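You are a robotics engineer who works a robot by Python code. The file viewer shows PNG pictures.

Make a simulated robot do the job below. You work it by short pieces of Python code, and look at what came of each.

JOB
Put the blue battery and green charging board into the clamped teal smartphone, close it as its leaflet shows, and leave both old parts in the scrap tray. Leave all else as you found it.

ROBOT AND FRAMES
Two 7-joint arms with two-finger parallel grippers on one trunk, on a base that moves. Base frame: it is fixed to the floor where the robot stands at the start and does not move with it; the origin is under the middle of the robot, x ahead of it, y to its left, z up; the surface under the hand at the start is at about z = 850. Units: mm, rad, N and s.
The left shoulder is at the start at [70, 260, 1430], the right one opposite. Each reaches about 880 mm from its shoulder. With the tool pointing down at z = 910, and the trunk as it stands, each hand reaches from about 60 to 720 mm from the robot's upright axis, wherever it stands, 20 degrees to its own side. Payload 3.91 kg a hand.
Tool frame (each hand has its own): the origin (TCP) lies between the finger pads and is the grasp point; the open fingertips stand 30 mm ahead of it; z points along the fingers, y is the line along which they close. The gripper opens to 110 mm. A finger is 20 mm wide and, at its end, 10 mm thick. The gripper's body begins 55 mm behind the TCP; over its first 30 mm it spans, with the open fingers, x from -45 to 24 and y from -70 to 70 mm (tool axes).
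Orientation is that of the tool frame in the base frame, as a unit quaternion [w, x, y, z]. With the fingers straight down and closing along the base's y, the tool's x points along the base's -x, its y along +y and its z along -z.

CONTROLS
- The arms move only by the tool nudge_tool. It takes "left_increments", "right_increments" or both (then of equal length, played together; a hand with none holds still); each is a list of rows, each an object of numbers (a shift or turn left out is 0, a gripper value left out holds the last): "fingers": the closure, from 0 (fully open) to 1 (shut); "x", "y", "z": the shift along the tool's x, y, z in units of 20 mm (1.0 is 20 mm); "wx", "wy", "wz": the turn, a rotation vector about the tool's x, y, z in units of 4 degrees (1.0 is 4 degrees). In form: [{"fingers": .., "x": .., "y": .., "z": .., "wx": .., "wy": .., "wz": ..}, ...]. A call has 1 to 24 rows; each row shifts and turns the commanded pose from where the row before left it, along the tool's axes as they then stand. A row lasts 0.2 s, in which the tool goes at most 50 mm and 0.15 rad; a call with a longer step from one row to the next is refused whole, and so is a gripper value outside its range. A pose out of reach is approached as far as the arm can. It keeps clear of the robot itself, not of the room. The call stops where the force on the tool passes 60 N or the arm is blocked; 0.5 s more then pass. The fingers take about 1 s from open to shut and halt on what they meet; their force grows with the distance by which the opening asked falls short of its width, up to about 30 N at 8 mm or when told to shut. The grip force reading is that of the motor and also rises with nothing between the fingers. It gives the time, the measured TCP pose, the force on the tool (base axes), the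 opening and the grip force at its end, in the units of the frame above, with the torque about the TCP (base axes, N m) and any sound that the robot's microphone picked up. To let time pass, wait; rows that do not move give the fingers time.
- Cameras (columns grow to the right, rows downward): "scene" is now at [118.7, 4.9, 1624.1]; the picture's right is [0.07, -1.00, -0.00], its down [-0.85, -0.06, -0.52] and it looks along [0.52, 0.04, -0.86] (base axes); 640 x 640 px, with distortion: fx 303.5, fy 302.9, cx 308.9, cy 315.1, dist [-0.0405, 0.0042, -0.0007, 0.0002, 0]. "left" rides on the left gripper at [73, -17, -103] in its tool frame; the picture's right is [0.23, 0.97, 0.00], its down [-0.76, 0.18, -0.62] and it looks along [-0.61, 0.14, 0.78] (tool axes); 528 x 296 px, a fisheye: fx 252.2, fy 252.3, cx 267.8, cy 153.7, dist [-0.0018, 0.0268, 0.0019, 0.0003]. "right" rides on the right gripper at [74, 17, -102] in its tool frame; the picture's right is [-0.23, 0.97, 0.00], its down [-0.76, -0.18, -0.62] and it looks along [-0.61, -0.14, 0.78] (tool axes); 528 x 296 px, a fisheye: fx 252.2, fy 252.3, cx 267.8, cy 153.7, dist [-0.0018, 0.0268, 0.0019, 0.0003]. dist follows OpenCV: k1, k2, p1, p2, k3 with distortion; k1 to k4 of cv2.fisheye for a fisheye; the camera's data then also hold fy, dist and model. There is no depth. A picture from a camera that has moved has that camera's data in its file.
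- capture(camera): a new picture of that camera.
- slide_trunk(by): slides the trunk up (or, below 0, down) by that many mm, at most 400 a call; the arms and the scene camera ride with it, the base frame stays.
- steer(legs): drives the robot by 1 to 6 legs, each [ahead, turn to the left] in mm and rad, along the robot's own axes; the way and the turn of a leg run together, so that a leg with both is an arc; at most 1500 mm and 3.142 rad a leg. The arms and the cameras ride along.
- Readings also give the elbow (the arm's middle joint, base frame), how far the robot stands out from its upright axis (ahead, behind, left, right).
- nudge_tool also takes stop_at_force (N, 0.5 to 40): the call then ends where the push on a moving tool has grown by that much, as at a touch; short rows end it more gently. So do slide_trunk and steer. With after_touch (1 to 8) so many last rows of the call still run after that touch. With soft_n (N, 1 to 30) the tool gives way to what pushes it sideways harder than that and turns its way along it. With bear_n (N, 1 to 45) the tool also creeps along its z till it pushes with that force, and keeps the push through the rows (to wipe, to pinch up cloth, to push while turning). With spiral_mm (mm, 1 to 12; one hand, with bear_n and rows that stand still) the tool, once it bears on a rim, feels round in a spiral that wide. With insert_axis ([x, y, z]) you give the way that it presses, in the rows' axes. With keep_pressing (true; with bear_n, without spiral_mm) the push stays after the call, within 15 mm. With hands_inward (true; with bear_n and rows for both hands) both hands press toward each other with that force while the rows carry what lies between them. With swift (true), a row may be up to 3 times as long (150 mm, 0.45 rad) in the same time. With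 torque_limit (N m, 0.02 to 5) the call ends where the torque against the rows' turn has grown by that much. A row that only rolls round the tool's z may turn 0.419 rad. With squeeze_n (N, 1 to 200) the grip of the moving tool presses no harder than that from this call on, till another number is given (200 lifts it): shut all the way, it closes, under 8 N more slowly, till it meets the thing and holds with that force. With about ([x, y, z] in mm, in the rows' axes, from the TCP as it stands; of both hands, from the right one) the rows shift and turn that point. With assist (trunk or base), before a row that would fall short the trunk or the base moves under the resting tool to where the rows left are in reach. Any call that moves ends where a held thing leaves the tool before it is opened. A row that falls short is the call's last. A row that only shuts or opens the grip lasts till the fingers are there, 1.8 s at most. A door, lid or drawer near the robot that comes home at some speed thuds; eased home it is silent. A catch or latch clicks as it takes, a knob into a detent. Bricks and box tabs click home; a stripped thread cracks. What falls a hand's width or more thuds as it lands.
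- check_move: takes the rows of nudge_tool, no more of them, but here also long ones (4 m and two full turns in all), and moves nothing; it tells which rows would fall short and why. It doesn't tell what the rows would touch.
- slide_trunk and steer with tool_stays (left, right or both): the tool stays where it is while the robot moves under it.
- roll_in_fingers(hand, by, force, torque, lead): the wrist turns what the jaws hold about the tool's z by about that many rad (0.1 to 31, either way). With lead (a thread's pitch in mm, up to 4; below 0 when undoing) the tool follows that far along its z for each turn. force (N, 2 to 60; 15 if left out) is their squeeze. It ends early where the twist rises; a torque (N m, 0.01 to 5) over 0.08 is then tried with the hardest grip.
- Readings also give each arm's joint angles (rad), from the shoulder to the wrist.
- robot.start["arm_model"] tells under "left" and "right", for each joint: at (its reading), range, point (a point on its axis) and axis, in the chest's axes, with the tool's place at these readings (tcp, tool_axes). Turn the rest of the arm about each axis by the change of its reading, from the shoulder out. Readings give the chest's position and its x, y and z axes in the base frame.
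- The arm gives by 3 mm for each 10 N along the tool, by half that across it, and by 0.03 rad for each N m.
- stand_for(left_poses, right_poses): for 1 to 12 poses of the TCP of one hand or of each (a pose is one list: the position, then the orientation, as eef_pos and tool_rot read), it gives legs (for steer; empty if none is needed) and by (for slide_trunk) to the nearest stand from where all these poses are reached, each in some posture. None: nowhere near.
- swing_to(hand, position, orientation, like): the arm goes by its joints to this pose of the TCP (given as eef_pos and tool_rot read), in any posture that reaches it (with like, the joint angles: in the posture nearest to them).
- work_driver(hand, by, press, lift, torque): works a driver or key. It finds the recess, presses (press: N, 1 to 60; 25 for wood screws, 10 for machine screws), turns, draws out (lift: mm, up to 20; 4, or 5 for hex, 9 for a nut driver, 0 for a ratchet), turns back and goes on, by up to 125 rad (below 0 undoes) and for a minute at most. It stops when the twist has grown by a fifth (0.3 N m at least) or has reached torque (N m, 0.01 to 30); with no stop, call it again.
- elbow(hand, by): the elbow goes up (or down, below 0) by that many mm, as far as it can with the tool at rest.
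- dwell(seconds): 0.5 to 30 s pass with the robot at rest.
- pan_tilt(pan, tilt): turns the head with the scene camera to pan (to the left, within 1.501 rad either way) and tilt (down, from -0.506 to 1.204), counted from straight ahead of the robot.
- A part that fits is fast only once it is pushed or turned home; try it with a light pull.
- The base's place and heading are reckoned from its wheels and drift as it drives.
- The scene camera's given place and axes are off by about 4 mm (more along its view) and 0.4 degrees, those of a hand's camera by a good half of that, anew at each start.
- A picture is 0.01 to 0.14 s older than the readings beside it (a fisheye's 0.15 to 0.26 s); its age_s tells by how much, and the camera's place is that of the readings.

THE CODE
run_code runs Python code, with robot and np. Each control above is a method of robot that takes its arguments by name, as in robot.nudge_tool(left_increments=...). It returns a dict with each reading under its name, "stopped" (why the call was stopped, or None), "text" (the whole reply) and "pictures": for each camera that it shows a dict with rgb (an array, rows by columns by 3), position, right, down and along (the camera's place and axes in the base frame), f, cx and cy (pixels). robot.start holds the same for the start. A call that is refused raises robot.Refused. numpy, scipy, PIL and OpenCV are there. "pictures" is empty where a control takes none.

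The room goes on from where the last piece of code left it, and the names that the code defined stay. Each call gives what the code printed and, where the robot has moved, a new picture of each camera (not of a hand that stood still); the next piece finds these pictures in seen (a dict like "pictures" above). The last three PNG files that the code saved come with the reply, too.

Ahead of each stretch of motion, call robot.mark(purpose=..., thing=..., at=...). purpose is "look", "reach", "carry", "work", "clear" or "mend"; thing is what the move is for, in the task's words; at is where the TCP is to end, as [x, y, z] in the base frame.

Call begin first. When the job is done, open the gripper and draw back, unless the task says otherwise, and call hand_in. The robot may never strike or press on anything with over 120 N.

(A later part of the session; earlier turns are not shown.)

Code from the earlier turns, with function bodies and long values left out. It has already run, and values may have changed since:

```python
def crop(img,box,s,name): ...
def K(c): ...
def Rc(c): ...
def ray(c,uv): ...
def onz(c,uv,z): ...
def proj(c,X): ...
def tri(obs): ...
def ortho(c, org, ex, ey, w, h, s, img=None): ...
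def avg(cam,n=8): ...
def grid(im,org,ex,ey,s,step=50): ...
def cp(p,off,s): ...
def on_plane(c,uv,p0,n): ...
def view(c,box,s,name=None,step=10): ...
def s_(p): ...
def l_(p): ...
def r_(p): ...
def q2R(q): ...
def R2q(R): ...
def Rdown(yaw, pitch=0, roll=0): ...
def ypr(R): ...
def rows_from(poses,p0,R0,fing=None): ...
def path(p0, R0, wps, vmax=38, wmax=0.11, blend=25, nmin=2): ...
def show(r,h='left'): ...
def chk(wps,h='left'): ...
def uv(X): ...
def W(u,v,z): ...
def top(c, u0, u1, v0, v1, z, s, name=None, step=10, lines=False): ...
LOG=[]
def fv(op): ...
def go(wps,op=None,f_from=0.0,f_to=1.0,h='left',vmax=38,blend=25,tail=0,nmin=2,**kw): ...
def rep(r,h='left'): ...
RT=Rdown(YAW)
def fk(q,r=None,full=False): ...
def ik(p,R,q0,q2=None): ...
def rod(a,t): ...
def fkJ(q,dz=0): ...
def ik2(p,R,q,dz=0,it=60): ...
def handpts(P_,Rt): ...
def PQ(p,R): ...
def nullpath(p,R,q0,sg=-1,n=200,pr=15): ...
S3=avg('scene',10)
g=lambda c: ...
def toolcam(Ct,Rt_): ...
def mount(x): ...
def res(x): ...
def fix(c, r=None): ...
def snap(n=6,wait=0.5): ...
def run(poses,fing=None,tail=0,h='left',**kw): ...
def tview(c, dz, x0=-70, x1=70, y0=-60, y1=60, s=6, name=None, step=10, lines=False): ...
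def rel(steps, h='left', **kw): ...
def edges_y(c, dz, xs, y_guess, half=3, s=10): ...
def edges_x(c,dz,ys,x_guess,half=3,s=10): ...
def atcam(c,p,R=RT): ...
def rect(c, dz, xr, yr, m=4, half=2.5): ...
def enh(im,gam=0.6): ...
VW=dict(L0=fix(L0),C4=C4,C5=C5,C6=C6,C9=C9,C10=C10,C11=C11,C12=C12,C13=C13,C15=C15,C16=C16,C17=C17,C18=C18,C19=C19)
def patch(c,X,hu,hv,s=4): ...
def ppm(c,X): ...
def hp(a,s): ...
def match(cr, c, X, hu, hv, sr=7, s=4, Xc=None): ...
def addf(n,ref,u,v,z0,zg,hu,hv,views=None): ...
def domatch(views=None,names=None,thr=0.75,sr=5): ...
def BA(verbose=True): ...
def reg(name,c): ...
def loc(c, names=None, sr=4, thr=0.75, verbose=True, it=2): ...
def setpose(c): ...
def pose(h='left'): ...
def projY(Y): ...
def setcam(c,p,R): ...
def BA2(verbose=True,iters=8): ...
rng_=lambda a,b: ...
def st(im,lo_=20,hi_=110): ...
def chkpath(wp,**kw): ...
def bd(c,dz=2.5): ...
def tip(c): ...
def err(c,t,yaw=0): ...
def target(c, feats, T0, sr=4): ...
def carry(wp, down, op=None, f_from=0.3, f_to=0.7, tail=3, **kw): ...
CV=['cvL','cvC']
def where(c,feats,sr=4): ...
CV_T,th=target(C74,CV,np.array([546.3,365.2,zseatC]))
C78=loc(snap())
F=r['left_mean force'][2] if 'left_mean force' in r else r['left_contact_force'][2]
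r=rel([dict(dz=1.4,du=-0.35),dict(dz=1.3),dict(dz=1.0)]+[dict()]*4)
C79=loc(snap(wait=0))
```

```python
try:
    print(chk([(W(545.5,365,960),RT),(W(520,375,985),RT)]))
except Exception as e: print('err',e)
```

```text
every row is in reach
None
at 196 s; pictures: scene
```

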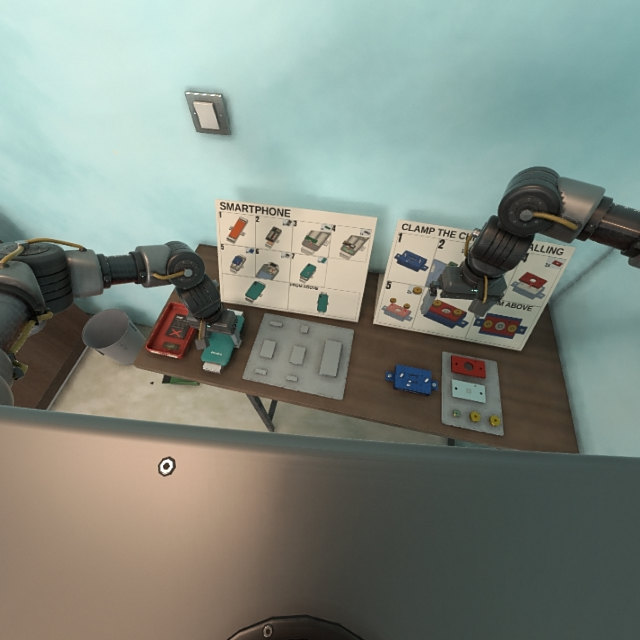

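```python
import cv2
from PIL import Image
c=avg('scene',12)
im=np.clip(np.array(c['rgb'],float),0,255).astype(np.uint8)
crop=im[190:330,205:390]
Image.fromarray(cv2.resize(crop,None,fx=6,fy=6,interpolation=cv2.INTER_CUBIC)).save('leaf_final.png')
crop=im[290:410,135:360]
Image.fromarray(cv2.resize(crop,None,fx=5,fy=5,interpolation=cv2.INTER_CUBIC)).save('table_final.png')
print(list(VW.keys()))
```

```text
['L0', 'C4', 'C5', 'C6', 'C9', 'C10', 'C11', 'C12', 'C13', 'C15', 'C16', 'C17', 'C18', 'C19', 'C20', 'C21', 'C22', 'C23', 'C24', 'C25', 'C26', 'C27', 'C28', 'C29', 'C30', 'C31', 'C32', 'C33', 'C34', 'C35', 'C36', 'C37', 'C38']
at 196 s; pictures: leaf_final.png, table_final.png
```

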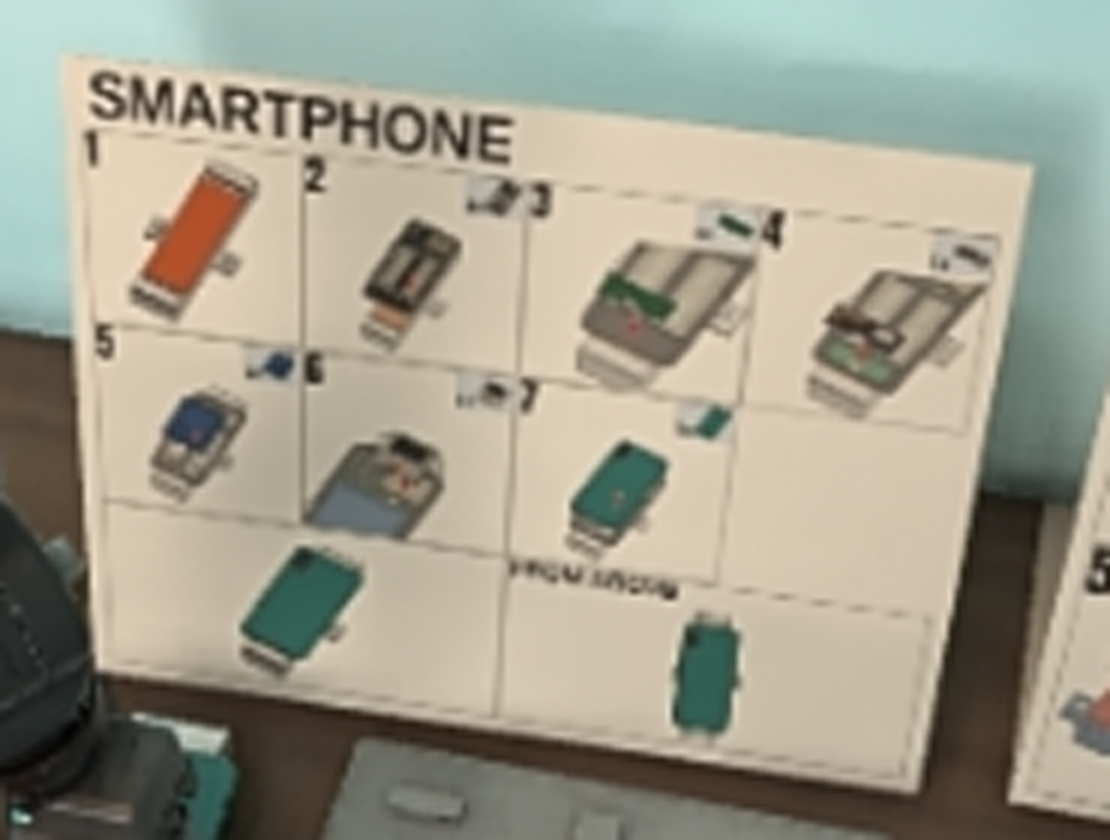

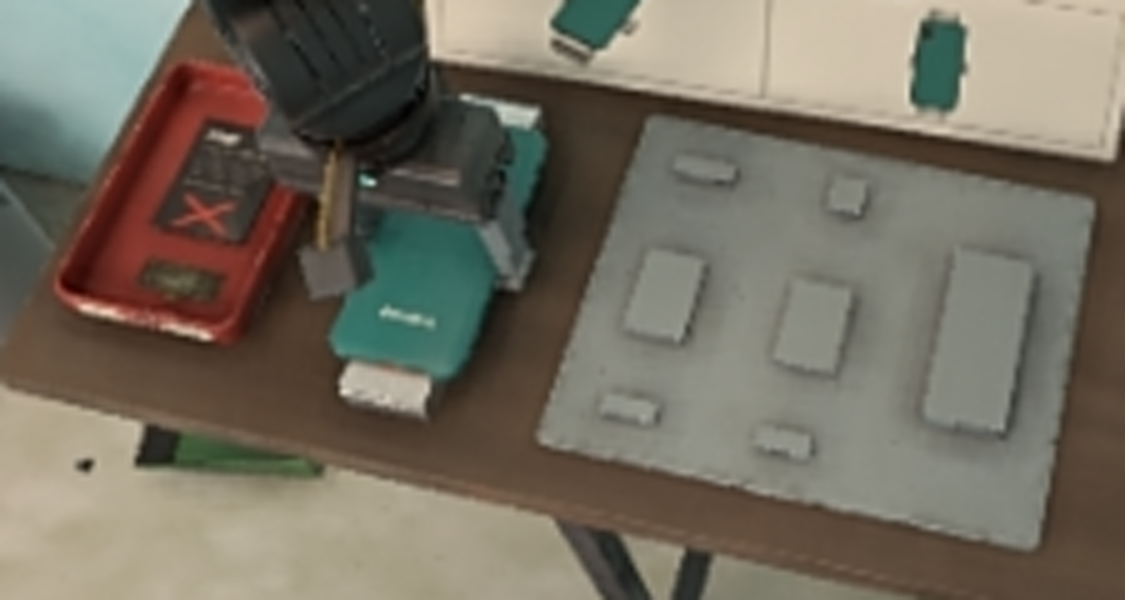

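```python
robot.mark(purpose='clear', thing='back cover of the teal smartphone', at=[float(x) for x in W(520,375,985)])
r=rel([dict(dz=-0.9,du=-0.3),dict(op=90),dict(),dict()])
print(r['text'][-400:])
if r['left_opening']>82 and not r['stopped']:
    r=go([(W(545.5,365,960),RT),(W(520,375,985),RT)],op=110,f_from=0.2,tail=3)
    print(r['text'][-400:])
```

```text
t 197.2 uvz [547.2 365.2 899.9] dyaw,pitch,roll [0.27, -0.06, -0.36] Fuvz [ 0.3 -0.1  0.1] Muvz [-0.03, 0.01, 0.04] open 89.7 grip 0.0 stopped None
   | left_mean force: [-0.12, 0.17, 0.06]
   | left joints allow a turn about the tool's z of: [5.585, -0.873]
, -0.168, 2.634]
right_elbow: [387.8, -557.2, 1370.6]
left joints allow a turn about the tool's z of: [5.585, -0.873]
trunk travel left (down, up): [-941.0, -1.0]
robot x, y, heading: [121.5, -6.5, -0.199]
stands out: [567.0, 284.0, 523.0, 550.0]
chest position: [119.8, -12.0, 1430.7]
chest axes: [[0.9803, -0.1977, -0.0002], [0.1977, 0.9803, 0.0], [0.0002, 0.0, 1.0]]
head pan, tilt: [0.075, 1.028]
t 198.9 uvz [519.8 374.8 986.4] dyaw,pitch,roll [-0.06, 0.15, -0.21] Fuvz [-0.3  0.5 -0.7] Muvz [0.02, -0.05, 0.0] open 109.6 grip 0.1 stopped None
   | left_mean force: [-0.25, 0.05, 0.03]
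   | left joints allow a turn about the tool's z of: [5.585, -0.524]
6, 2.635]
right_elbow: [386.8, -559.8, 1372.3]
left joints allow a turn about the tool's z of: [5.585, -0.524]
trunk travel left (down, up): [-941.0, -1.0]
robot x, y, heading: [121.5, -6.5, -0.199]
stands out: [567.0, 284.0, 560.0, 551.0]
chest position: [119.7, -12.1, 1429.2]
chest axes: [[0.9803, -0.1976, -0.0003], [0.1976, 0.9803, 0.0001], [0.0003, -0.0002, 1.0]]
head pan, tilt: [0.073, 1.028]
at 199 s; pictures: scene, left
```

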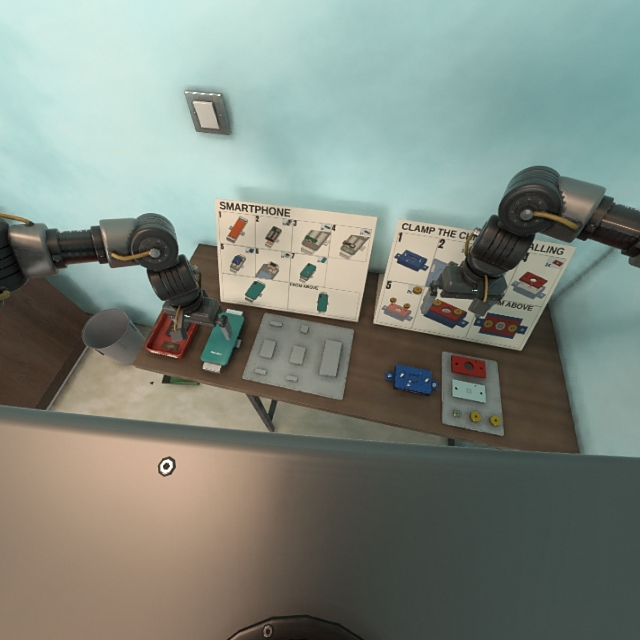

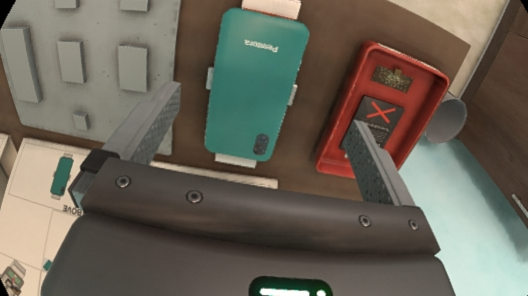

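```python
c=snap(8,wait=0)
try:
    loc(c); where(c,CV)
except Exception as e: print('err',repr(e))
s=avg('scene',12)
def u8(a): return np.clip(np.array(a,float),0,255).astype(np.uint8)
A=u8(S3['rgb']);B=u8(s['rgb'])
a=cv2.resize(A[285:415,125:365],None,fx=4,fy=4,interpolation=cv2.INTER_CUBIC)
b=cv2.resize(B[285:415,125:365],None,fx=4,fy=4,interpolation=cv2.INTER_CUBIC)
Image.fromarray(np.vstack([a,b])).save('cmp_left.png')
Image.fromarray(np.hstack([A,B])).save('cmp_all.png')
Image.fromarray(cv2.resize(u8(c['rgb'])[0:200,150:480],None,fx=4,fy=4,interpolation=cv2.INTER_CUBIC)).save('hand_final.png')
for r in LOG[-3:]:
    print([l for l in r['text'].split('\n') if 'sound' in l.lower() or 'hear' in l.lower()])
```

```text
loc [519.53, 375.77, 984.55] [0.04, 0.21, -0.19] n 17 med 0.29 {'mc0': 1.4, 'earR': 0.8, 'orL': 1.4}
cvL [0.28, -0.49] 0.99; cvC [0.24, -0.28] 0.88; 
[]
[]
[]
at 199 s; pictures: cmp_left.png, cmp_all.png, hand_final.png
```

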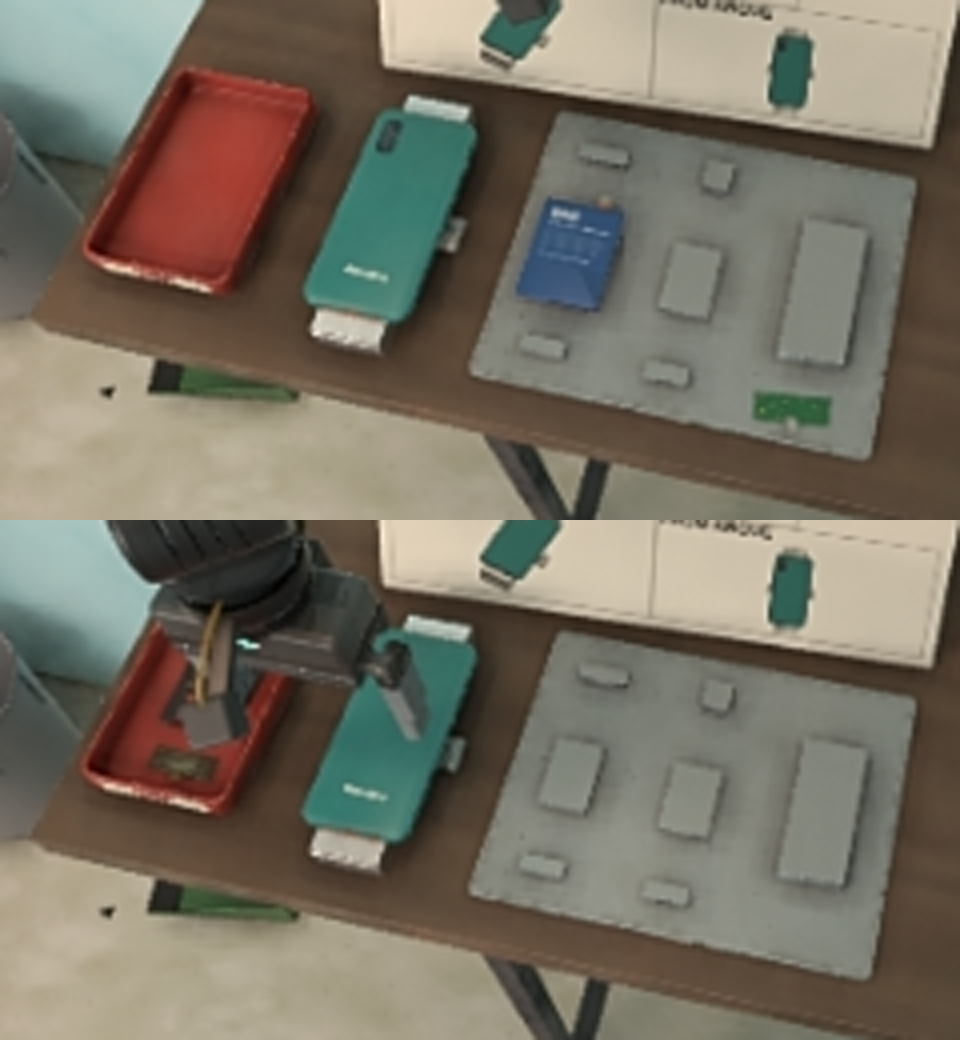

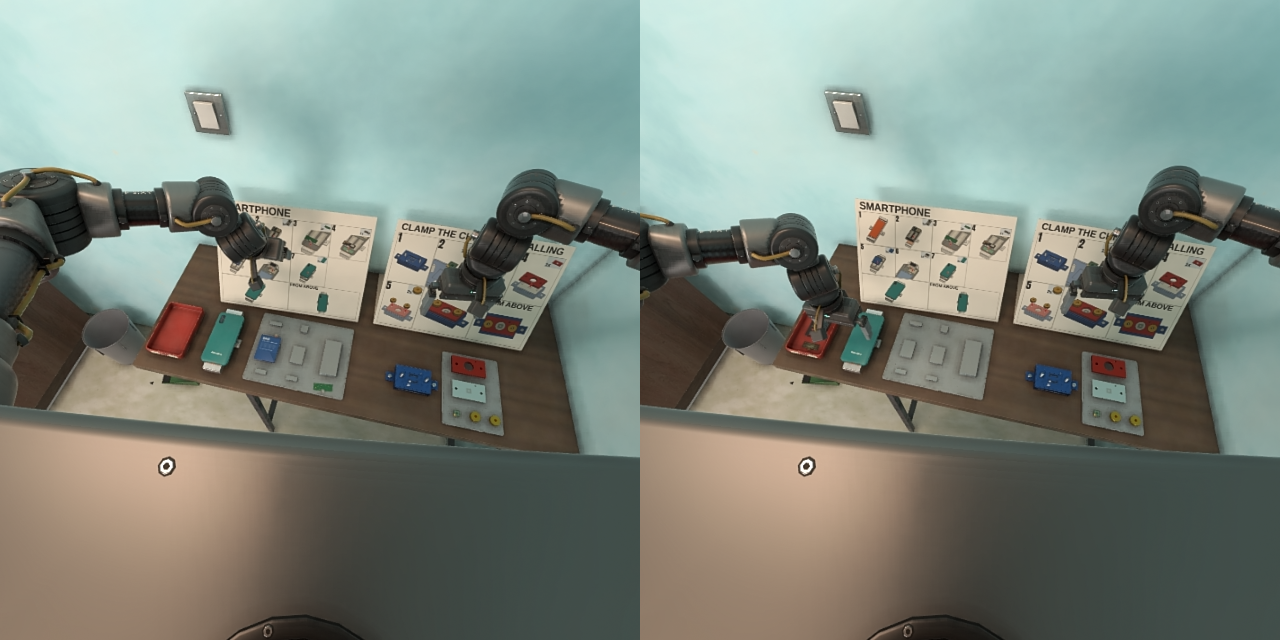

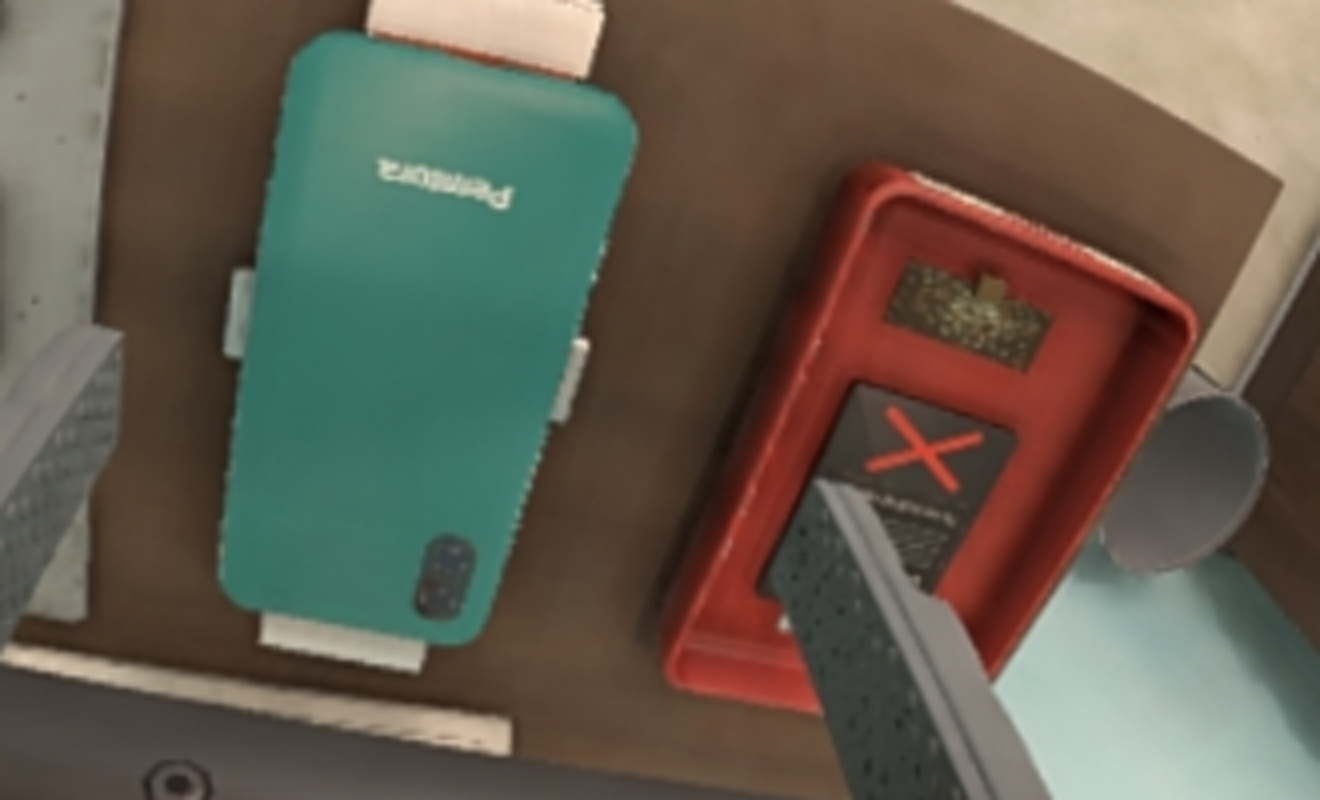

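Request:
hand_in()

```text
Handed in.
```

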